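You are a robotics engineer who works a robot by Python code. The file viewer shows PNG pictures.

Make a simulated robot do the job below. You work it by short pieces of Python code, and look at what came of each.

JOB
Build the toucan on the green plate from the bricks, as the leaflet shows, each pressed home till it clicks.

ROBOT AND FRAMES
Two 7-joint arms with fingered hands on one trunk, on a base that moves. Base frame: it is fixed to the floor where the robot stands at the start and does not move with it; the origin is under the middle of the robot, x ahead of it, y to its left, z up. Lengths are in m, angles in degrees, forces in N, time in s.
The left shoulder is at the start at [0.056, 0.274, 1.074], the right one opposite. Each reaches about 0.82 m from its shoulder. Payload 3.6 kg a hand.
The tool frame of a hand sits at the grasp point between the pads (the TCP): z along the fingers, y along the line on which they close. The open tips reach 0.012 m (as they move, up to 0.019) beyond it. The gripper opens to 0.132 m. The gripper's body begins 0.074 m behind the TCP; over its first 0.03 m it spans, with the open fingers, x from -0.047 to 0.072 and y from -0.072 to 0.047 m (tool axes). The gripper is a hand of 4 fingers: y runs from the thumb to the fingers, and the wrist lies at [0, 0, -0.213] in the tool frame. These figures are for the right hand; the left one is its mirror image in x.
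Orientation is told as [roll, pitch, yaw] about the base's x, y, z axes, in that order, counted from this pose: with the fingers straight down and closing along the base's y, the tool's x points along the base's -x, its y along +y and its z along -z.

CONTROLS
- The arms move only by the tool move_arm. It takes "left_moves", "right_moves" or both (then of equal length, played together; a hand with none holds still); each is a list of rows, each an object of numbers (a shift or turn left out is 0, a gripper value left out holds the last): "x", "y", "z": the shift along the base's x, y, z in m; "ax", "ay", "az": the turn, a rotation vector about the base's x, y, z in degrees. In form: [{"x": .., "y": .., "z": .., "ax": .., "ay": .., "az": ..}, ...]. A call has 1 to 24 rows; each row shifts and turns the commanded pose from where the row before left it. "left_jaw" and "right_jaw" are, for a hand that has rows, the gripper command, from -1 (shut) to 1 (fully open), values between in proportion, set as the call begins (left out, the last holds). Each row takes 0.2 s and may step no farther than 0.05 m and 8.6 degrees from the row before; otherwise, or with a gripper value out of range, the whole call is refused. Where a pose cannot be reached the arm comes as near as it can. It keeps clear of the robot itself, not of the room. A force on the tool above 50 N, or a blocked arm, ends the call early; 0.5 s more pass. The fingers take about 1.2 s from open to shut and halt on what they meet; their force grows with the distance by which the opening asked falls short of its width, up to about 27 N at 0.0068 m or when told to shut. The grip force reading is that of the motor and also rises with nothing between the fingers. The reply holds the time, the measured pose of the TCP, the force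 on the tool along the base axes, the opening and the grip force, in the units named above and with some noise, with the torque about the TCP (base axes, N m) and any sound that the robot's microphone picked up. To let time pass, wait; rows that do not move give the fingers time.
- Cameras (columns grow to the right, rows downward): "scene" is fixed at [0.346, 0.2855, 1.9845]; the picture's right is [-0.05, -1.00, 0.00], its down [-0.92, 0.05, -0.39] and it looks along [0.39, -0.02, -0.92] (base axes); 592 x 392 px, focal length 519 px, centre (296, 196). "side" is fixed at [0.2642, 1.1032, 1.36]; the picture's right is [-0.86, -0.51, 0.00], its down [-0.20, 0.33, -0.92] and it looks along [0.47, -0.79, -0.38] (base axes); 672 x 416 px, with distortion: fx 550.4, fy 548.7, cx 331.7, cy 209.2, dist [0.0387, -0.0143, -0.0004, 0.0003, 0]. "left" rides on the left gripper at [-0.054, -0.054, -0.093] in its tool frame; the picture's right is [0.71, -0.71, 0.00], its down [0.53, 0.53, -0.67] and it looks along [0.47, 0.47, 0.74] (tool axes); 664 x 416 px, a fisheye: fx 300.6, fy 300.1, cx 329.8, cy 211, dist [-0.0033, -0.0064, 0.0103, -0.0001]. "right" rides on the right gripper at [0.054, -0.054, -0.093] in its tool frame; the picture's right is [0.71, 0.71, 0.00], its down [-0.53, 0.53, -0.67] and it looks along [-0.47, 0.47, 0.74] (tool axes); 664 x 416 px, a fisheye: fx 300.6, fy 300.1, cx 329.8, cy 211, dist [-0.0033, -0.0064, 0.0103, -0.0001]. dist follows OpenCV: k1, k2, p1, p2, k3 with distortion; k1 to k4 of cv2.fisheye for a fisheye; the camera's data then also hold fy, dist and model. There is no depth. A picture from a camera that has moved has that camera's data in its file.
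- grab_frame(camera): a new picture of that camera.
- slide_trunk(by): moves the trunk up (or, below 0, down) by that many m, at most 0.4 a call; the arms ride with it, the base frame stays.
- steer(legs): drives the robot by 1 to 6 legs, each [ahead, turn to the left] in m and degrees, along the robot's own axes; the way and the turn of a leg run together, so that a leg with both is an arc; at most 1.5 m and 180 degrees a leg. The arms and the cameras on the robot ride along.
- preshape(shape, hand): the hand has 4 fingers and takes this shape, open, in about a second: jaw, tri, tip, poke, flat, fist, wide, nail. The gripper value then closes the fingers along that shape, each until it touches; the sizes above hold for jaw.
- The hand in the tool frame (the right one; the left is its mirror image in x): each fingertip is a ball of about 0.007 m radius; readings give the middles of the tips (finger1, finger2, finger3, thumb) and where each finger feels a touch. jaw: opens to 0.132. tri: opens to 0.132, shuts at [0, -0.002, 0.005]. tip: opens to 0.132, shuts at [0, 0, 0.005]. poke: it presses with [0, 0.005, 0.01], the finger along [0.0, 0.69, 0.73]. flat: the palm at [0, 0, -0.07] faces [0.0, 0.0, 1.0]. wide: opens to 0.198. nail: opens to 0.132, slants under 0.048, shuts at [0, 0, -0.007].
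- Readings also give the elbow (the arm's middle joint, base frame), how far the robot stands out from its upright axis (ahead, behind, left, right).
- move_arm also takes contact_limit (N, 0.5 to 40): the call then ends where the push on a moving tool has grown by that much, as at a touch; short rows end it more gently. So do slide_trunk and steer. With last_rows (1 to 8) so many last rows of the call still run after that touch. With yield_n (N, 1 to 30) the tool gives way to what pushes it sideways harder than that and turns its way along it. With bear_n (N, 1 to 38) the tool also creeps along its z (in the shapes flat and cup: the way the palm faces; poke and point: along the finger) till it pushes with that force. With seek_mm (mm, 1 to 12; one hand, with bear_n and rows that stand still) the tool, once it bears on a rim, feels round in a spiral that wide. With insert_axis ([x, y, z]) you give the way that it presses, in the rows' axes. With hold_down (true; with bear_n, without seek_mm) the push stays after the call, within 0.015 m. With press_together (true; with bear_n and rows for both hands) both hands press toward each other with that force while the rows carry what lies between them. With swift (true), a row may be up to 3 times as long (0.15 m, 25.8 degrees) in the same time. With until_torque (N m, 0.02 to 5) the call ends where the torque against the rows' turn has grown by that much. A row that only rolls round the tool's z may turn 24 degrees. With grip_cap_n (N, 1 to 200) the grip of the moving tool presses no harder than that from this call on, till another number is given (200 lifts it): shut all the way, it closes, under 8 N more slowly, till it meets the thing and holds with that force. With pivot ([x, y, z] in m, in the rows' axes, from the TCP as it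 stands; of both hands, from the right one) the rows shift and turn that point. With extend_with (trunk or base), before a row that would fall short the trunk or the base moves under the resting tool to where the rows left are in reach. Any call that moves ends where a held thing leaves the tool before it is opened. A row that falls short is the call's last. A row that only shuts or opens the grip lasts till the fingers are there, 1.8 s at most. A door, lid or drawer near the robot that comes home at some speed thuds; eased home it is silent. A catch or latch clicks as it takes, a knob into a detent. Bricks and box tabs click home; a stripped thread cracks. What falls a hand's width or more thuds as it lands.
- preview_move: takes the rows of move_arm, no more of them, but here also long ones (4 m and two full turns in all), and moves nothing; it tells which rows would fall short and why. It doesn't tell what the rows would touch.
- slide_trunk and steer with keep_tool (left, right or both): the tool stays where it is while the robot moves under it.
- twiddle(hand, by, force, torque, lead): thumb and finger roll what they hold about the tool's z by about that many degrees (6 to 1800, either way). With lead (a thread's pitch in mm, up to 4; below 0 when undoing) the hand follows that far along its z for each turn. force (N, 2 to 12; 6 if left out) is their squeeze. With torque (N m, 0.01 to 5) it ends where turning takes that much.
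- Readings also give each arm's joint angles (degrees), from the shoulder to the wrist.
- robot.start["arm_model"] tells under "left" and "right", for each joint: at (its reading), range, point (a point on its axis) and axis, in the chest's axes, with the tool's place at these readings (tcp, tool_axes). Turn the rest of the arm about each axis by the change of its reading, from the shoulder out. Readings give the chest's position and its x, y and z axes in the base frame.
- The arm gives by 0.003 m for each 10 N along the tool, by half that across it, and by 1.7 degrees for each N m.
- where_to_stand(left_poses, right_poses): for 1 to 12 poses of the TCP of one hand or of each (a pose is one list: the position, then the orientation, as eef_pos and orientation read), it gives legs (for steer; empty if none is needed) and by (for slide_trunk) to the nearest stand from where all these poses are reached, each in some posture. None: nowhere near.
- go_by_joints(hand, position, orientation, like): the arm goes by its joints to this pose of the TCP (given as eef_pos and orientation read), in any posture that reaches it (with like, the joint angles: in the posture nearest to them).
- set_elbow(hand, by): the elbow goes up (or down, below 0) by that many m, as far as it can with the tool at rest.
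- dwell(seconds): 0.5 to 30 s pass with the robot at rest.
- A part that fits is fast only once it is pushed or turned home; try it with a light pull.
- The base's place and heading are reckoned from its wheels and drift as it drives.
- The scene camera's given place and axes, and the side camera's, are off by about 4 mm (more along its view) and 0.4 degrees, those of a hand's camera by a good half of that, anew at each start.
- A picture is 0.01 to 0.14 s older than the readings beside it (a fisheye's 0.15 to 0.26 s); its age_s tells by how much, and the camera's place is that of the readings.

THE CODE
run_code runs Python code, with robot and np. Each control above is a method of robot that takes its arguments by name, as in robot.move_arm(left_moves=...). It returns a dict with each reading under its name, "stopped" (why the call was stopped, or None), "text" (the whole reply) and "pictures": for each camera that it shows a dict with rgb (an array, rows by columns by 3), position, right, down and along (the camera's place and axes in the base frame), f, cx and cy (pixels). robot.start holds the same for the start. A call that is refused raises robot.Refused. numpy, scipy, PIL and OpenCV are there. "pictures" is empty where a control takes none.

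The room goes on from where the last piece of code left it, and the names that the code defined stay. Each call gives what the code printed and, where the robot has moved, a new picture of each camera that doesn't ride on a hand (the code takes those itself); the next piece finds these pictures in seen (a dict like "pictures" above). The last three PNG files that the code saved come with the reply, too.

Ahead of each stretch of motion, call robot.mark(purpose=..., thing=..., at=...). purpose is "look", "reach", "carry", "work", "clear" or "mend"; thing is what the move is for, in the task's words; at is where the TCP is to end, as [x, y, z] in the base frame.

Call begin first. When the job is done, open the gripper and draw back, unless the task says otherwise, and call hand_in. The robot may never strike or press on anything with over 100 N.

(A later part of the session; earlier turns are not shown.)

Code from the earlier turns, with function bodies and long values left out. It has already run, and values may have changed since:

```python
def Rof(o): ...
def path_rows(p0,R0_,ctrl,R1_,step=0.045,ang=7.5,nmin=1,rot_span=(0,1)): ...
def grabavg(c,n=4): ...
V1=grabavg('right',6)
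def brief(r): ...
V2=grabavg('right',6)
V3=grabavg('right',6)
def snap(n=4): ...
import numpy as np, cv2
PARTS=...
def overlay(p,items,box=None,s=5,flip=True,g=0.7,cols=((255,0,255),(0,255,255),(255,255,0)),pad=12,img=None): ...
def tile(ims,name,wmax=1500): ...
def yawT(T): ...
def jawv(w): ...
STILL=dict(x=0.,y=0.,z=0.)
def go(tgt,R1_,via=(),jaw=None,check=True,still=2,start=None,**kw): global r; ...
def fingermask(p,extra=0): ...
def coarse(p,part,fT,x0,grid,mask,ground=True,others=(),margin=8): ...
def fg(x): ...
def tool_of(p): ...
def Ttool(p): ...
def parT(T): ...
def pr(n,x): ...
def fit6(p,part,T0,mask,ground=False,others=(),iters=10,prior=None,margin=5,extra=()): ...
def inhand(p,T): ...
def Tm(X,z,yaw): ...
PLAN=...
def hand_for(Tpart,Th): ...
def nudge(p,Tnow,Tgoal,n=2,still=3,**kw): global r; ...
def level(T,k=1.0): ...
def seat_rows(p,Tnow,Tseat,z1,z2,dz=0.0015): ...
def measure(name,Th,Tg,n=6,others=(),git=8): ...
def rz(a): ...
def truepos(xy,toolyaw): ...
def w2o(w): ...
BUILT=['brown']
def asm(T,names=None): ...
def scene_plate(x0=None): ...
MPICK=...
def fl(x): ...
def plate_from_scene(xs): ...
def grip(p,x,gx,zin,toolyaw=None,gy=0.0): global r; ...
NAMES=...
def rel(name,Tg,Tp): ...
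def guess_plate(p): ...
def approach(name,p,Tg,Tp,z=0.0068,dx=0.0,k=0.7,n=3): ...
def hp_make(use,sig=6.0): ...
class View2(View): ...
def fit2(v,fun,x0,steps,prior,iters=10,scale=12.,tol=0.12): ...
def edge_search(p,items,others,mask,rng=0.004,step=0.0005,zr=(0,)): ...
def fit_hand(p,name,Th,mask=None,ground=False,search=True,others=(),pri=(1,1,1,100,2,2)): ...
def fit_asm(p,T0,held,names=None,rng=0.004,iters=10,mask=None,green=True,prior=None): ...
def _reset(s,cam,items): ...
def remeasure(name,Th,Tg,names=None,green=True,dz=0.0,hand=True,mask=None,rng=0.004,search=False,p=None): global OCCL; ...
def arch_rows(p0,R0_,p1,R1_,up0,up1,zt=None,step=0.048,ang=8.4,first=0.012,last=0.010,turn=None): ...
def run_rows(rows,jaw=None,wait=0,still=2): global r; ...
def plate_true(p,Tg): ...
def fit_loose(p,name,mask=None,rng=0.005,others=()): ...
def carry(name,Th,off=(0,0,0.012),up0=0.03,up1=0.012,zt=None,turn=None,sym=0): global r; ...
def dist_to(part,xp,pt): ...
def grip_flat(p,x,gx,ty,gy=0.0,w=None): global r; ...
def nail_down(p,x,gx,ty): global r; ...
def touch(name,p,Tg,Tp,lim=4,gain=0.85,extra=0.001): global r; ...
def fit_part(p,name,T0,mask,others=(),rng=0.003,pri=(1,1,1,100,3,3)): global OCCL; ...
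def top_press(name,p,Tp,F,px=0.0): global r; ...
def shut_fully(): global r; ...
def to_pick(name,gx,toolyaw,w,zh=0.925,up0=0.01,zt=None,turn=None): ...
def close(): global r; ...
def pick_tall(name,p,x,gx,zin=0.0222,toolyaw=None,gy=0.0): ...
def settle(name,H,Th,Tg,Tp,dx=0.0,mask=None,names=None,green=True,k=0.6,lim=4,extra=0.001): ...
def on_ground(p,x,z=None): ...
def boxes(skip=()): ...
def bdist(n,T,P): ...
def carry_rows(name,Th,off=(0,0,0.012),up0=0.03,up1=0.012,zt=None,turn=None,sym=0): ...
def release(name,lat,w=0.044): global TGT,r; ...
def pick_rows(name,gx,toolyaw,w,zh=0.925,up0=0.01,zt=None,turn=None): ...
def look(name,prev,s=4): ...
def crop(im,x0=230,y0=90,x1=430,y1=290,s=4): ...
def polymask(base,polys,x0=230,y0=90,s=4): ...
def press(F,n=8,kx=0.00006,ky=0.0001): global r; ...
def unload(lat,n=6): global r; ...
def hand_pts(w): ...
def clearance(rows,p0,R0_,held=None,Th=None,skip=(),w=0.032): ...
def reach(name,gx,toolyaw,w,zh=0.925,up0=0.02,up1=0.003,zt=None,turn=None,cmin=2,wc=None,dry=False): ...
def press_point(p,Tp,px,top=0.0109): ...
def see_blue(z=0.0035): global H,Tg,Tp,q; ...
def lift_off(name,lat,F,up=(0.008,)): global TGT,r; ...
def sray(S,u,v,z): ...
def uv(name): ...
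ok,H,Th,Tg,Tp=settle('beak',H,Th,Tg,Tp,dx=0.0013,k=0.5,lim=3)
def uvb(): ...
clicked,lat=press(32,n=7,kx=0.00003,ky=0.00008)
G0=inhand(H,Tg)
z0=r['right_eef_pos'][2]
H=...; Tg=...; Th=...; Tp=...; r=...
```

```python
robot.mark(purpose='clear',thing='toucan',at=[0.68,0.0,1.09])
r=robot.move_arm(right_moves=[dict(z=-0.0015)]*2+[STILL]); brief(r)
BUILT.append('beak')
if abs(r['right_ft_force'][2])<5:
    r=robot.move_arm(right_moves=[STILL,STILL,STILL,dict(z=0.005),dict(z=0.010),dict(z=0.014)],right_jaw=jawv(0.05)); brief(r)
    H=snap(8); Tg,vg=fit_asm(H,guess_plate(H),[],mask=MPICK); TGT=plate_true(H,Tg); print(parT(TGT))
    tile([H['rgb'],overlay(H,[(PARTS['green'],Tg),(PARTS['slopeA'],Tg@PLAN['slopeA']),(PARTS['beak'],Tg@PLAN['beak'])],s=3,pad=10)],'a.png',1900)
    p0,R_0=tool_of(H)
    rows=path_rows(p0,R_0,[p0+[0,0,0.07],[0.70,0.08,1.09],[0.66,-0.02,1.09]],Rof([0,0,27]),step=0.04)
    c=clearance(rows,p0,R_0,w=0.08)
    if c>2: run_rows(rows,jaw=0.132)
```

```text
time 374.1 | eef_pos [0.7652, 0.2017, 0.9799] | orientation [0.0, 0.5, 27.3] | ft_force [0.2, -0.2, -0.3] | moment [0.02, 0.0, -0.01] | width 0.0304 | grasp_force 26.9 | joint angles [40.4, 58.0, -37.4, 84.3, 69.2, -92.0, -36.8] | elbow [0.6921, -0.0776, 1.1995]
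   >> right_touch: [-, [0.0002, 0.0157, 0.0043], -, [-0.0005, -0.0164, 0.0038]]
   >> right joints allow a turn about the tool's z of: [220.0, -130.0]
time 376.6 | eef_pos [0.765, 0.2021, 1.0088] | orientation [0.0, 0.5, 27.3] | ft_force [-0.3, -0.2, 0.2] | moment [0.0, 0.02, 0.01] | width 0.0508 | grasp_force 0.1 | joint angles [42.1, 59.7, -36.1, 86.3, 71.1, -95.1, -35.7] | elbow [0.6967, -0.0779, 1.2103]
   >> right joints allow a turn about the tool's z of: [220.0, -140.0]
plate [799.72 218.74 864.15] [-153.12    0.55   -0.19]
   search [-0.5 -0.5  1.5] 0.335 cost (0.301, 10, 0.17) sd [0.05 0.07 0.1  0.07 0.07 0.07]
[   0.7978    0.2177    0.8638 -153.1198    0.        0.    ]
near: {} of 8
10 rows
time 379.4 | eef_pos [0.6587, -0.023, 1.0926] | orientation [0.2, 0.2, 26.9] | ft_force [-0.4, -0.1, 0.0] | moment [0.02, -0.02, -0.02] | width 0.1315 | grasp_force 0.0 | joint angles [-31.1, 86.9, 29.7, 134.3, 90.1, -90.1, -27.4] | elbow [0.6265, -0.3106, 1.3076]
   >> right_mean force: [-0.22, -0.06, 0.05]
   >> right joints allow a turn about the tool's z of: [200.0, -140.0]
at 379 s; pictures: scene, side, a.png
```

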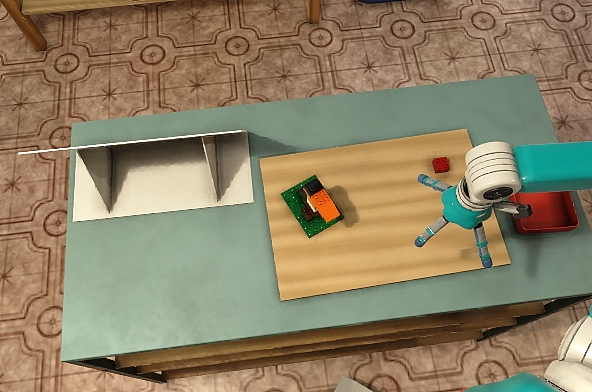

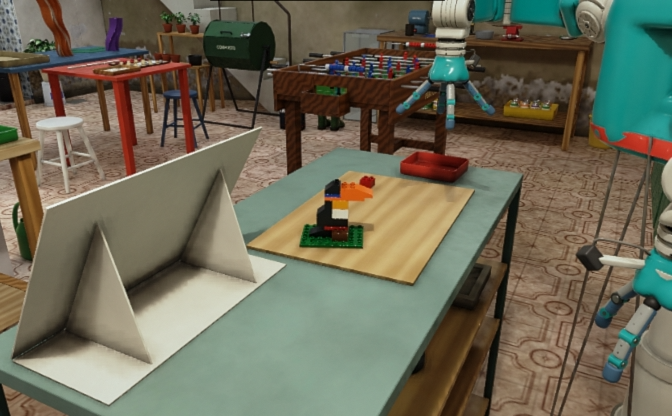

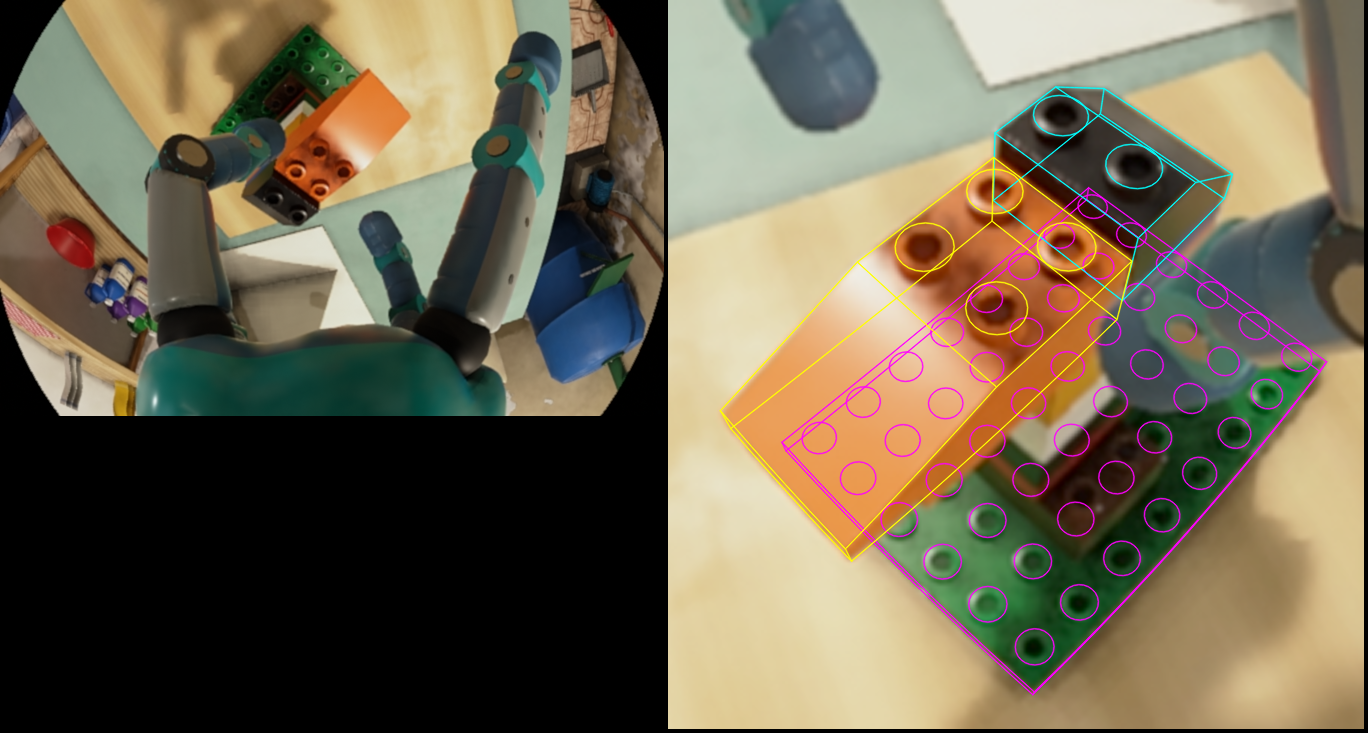

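```python
Sd=grabavg('side',8); Sc=grabavg('scene',4)
z=cv2.resize(Sd['rgb'][165:260,290:390],None,fx=9,fy=9,interpolation=cv2.INTER_CUBIC); z=(255*(z/255.)**0.7).astype(np.uint8)
tile([z],'a.png',1900)
st=robot.start['pictures']
tile([st['scene']['rgb'],Sc['rgb'],st['side']['rgb'],Sd['rgb']],'b.png',1400)
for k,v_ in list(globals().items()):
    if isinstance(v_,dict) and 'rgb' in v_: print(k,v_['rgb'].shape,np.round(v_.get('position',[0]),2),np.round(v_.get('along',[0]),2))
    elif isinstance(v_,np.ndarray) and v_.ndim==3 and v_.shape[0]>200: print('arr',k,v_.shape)
```

```text
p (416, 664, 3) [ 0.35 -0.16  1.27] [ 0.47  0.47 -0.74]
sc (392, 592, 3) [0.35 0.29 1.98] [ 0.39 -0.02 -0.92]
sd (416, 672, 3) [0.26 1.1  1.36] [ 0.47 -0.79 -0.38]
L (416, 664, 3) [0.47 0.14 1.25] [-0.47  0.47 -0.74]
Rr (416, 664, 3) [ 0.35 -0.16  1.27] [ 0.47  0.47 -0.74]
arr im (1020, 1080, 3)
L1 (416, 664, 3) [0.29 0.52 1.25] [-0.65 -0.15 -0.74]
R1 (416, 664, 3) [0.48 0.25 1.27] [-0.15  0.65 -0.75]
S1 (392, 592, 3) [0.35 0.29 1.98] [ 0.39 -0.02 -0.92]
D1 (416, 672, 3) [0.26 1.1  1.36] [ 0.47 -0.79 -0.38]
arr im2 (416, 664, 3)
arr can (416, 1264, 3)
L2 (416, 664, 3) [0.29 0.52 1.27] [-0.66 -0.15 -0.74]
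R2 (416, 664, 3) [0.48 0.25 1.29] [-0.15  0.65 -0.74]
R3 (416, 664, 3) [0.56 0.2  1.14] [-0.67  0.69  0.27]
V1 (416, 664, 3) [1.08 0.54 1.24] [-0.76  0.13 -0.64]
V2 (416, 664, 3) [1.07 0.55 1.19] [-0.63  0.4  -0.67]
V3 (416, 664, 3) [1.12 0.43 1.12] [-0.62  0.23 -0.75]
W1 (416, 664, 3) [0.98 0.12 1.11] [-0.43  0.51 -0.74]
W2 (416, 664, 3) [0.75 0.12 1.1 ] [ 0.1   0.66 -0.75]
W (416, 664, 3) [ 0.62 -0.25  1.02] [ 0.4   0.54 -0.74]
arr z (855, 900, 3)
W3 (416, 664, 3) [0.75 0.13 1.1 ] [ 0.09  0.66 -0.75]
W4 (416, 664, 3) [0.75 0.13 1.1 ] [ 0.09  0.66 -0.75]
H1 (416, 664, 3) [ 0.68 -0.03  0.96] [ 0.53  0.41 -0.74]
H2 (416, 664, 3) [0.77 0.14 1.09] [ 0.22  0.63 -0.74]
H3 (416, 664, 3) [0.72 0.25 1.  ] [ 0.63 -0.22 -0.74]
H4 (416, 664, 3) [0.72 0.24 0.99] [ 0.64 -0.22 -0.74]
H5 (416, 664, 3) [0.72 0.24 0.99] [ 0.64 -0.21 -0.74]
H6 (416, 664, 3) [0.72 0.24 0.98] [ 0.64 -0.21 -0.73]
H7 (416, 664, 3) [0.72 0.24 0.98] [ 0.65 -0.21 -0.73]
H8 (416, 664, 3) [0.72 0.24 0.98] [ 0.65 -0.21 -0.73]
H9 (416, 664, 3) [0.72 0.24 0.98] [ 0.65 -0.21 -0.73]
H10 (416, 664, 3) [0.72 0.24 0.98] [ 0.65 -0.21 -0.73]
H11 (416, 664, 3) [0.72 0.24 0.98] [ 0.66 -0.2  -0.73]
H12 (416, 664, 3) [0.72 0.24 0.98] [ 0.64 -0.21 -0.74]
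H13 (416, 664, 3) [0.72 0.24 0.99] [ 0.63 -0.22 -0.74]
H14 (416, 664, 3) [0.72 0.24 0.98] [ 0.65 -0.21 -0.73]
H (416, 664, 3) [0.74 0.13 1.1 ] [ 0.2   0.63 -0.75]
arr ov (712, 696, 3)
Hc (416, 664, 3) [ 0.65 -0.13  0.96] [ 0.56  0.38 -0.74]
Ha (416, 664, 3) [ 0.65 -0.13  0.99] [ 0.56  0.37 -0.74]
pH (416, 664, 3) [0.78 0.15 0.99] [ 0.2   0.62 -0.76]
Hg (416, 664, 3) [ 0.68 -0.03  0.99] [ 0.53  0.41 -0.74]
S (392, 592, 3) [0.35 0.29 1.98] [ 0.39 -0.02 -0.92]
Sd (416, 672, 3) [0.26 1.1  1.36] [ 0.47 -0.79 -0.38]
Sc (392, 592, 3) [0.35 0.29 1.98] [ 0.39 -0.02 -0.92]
at 379 s; pictures: a.png, b.png
```

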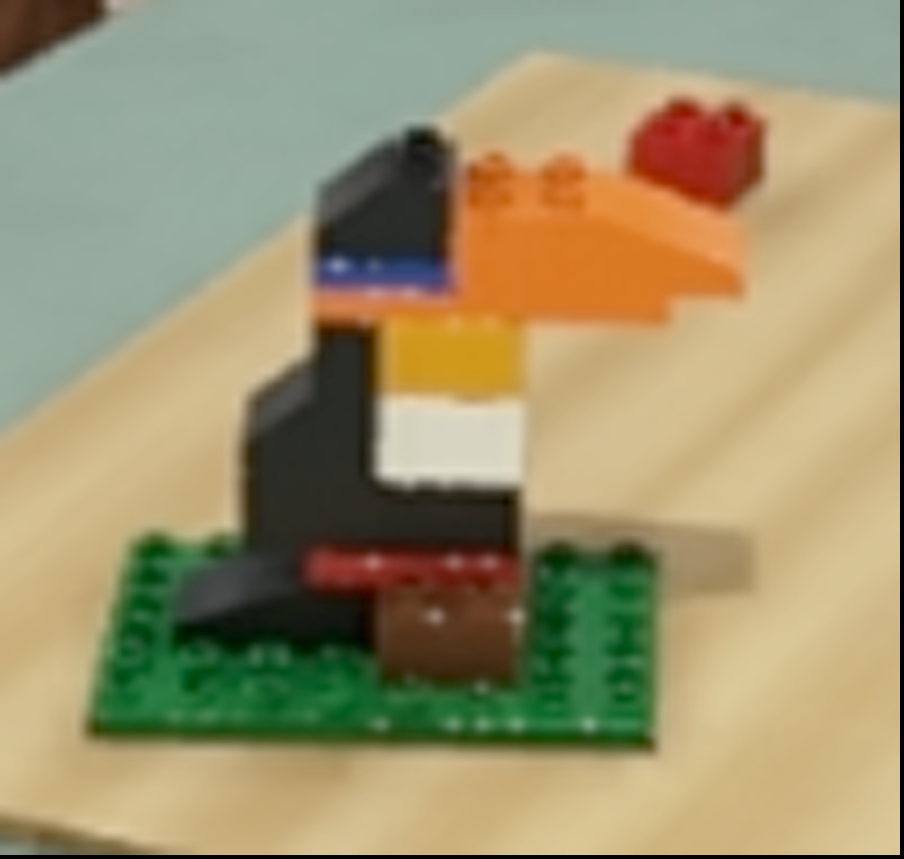

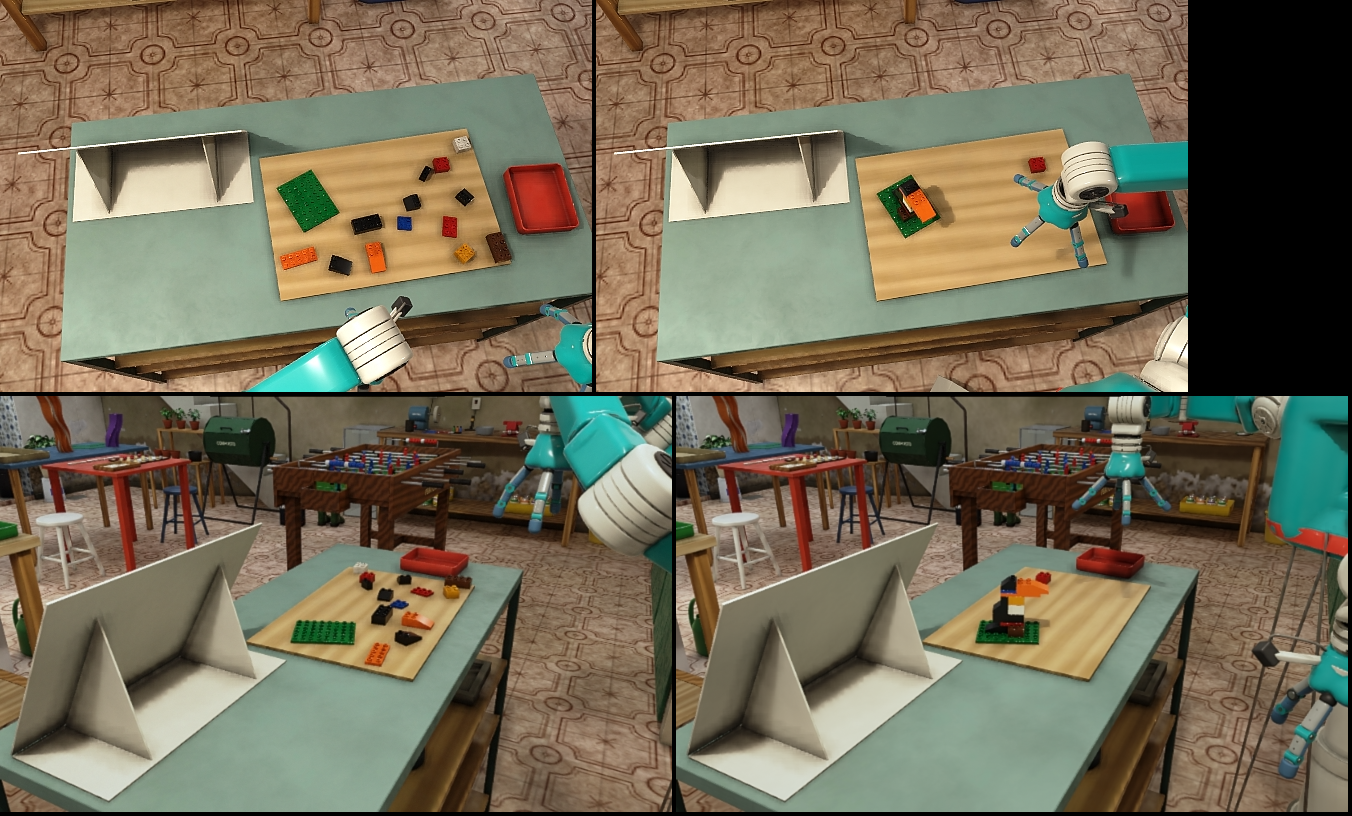

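```python
tile([cv2.resize(V1['rgb'],None,fx=1.4,fy=1.4,interpolation=cv2.INTER_CUBIC),cv2.resize(V2['rgb'],None,fx=1.4,fy=1.4,interpolation=cv2.INTER_CUBIC),cv2.resize(V3['rgb'],None,fx=1.4,fy=1.4,interpolation=cv2.INTER_CUBIC)],'a.png',1900)
import os; print(sorted(os.listdir('.')))
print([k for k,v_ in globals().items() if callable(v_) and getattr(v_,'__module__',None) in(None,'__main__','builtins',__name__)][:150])
```

```text
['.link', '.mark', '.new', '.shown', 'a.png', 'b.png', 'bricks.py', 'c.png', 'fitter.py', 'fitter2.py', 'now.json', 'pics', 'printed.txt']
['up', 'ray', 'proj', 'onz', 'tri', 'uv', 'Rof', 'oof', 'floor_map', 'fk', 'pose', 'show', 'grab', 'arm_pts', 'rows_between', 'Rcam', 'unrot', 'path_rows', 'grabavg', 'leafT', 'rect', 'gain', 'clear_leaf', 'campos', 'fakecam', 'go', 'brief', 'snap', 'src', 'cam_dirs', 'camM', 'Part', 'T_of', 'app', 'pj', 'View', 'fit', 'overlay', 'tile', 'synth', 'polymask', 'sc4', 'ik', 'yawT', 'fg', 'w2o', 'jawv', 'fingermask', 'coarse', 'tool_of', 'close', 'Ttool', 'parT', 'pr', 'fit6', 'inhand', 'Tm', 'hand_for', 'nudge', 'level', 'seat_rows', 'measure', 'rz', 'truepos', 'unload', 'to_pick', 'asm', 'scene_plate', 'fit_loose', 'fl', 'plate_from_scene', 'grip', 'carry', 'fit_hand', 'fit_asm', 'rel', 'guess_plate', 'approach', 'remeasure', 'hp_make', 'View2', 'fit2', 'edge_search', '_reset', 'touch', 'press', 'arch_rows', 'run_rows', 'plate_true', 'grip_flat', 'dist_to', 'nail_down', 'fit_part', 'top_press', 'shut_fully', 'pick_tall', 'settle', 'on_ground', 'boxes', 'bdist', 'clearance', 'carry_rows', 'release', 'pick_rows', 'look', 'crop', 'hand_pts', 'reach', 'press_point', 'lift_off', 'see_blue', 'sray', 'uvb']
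at 379 s; pictures: a.png
```

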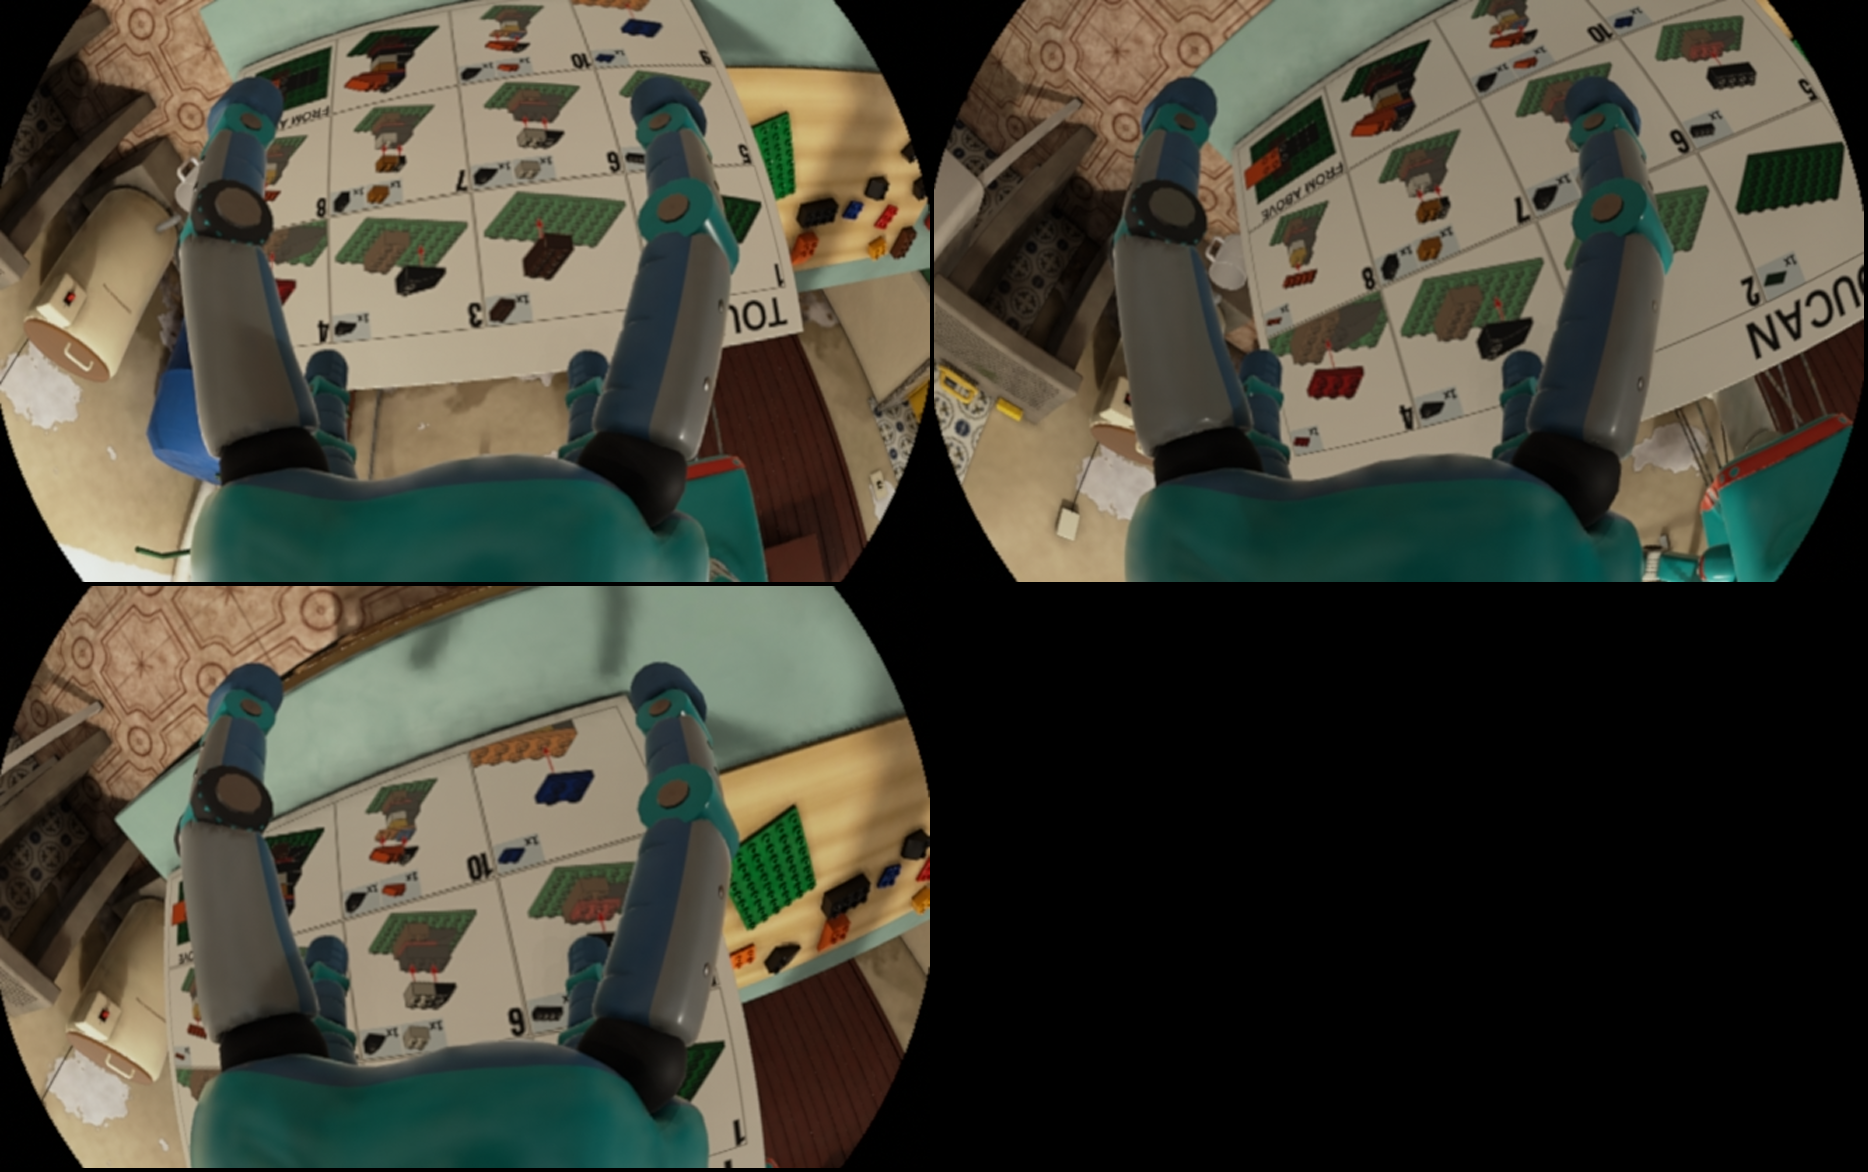

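```python
def zc(p,x0,y0,x1,y1,s,g=0.55):
    z=cv2.resize(p['rgb'][y0:y1,x0:x1][::-1,::-1],None,fx=s,fy=s,interpolation=cv2.INTER_LANCZOS4); return (255*(z/255.)**g).astype(np.uint8)
tile([zc(V2,205,15,370,160,6),zc(V1,235,5,330,80,8),zc(V3,240,125,330,240,7)],'a.png',1900)
```

```text
at 379 s; pictures: a.png
```

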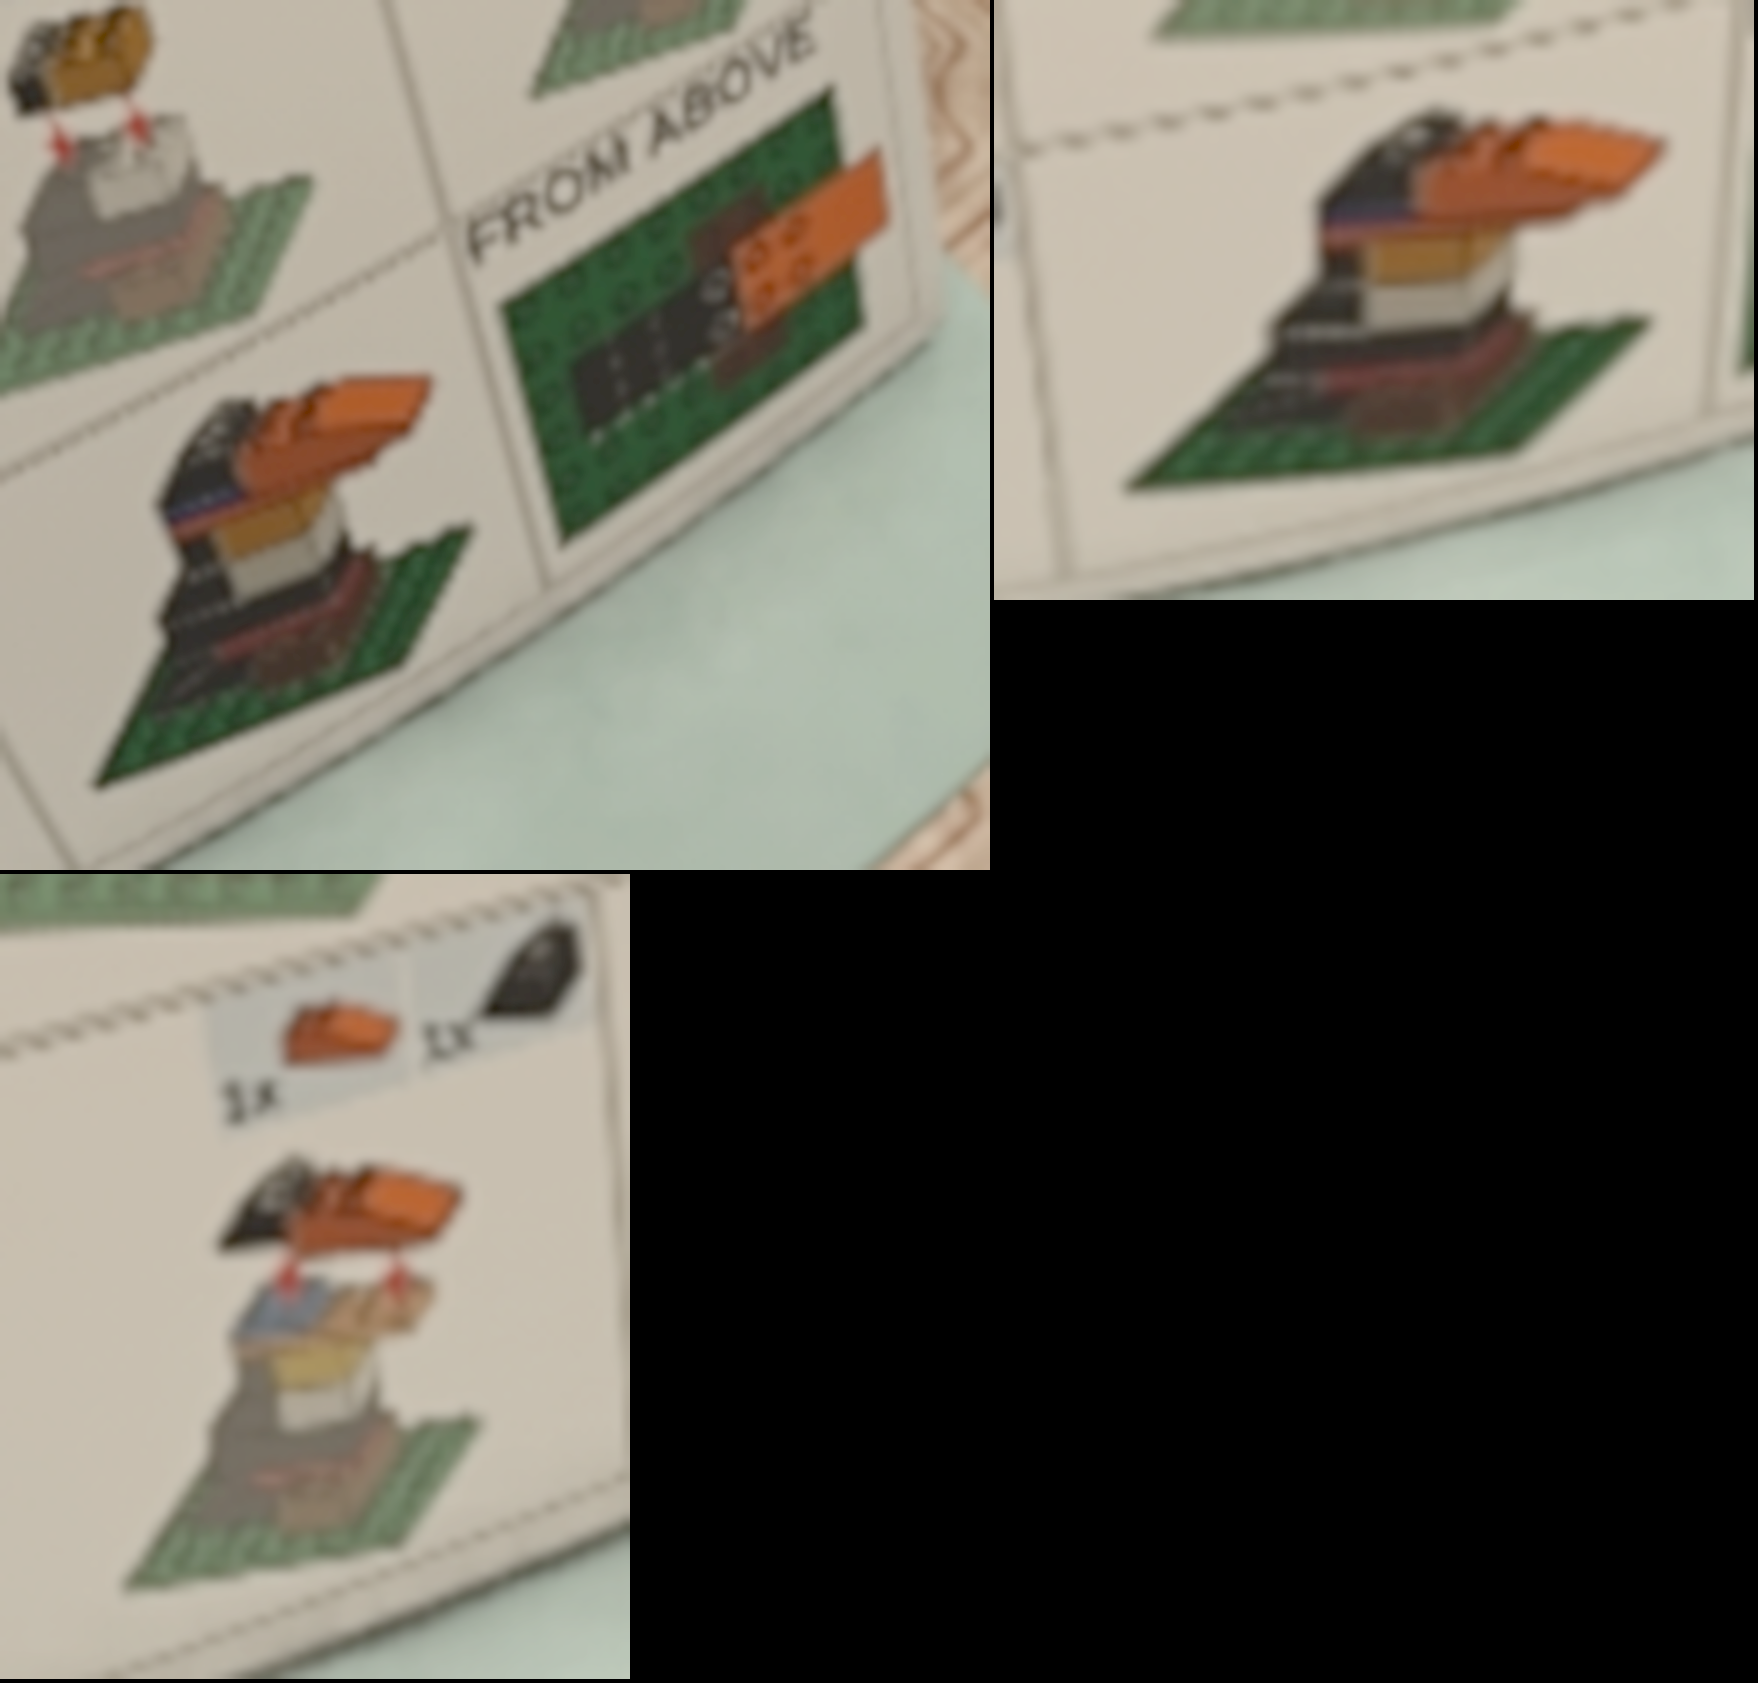

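Request:
hand_in()

```text
Handed in.
```

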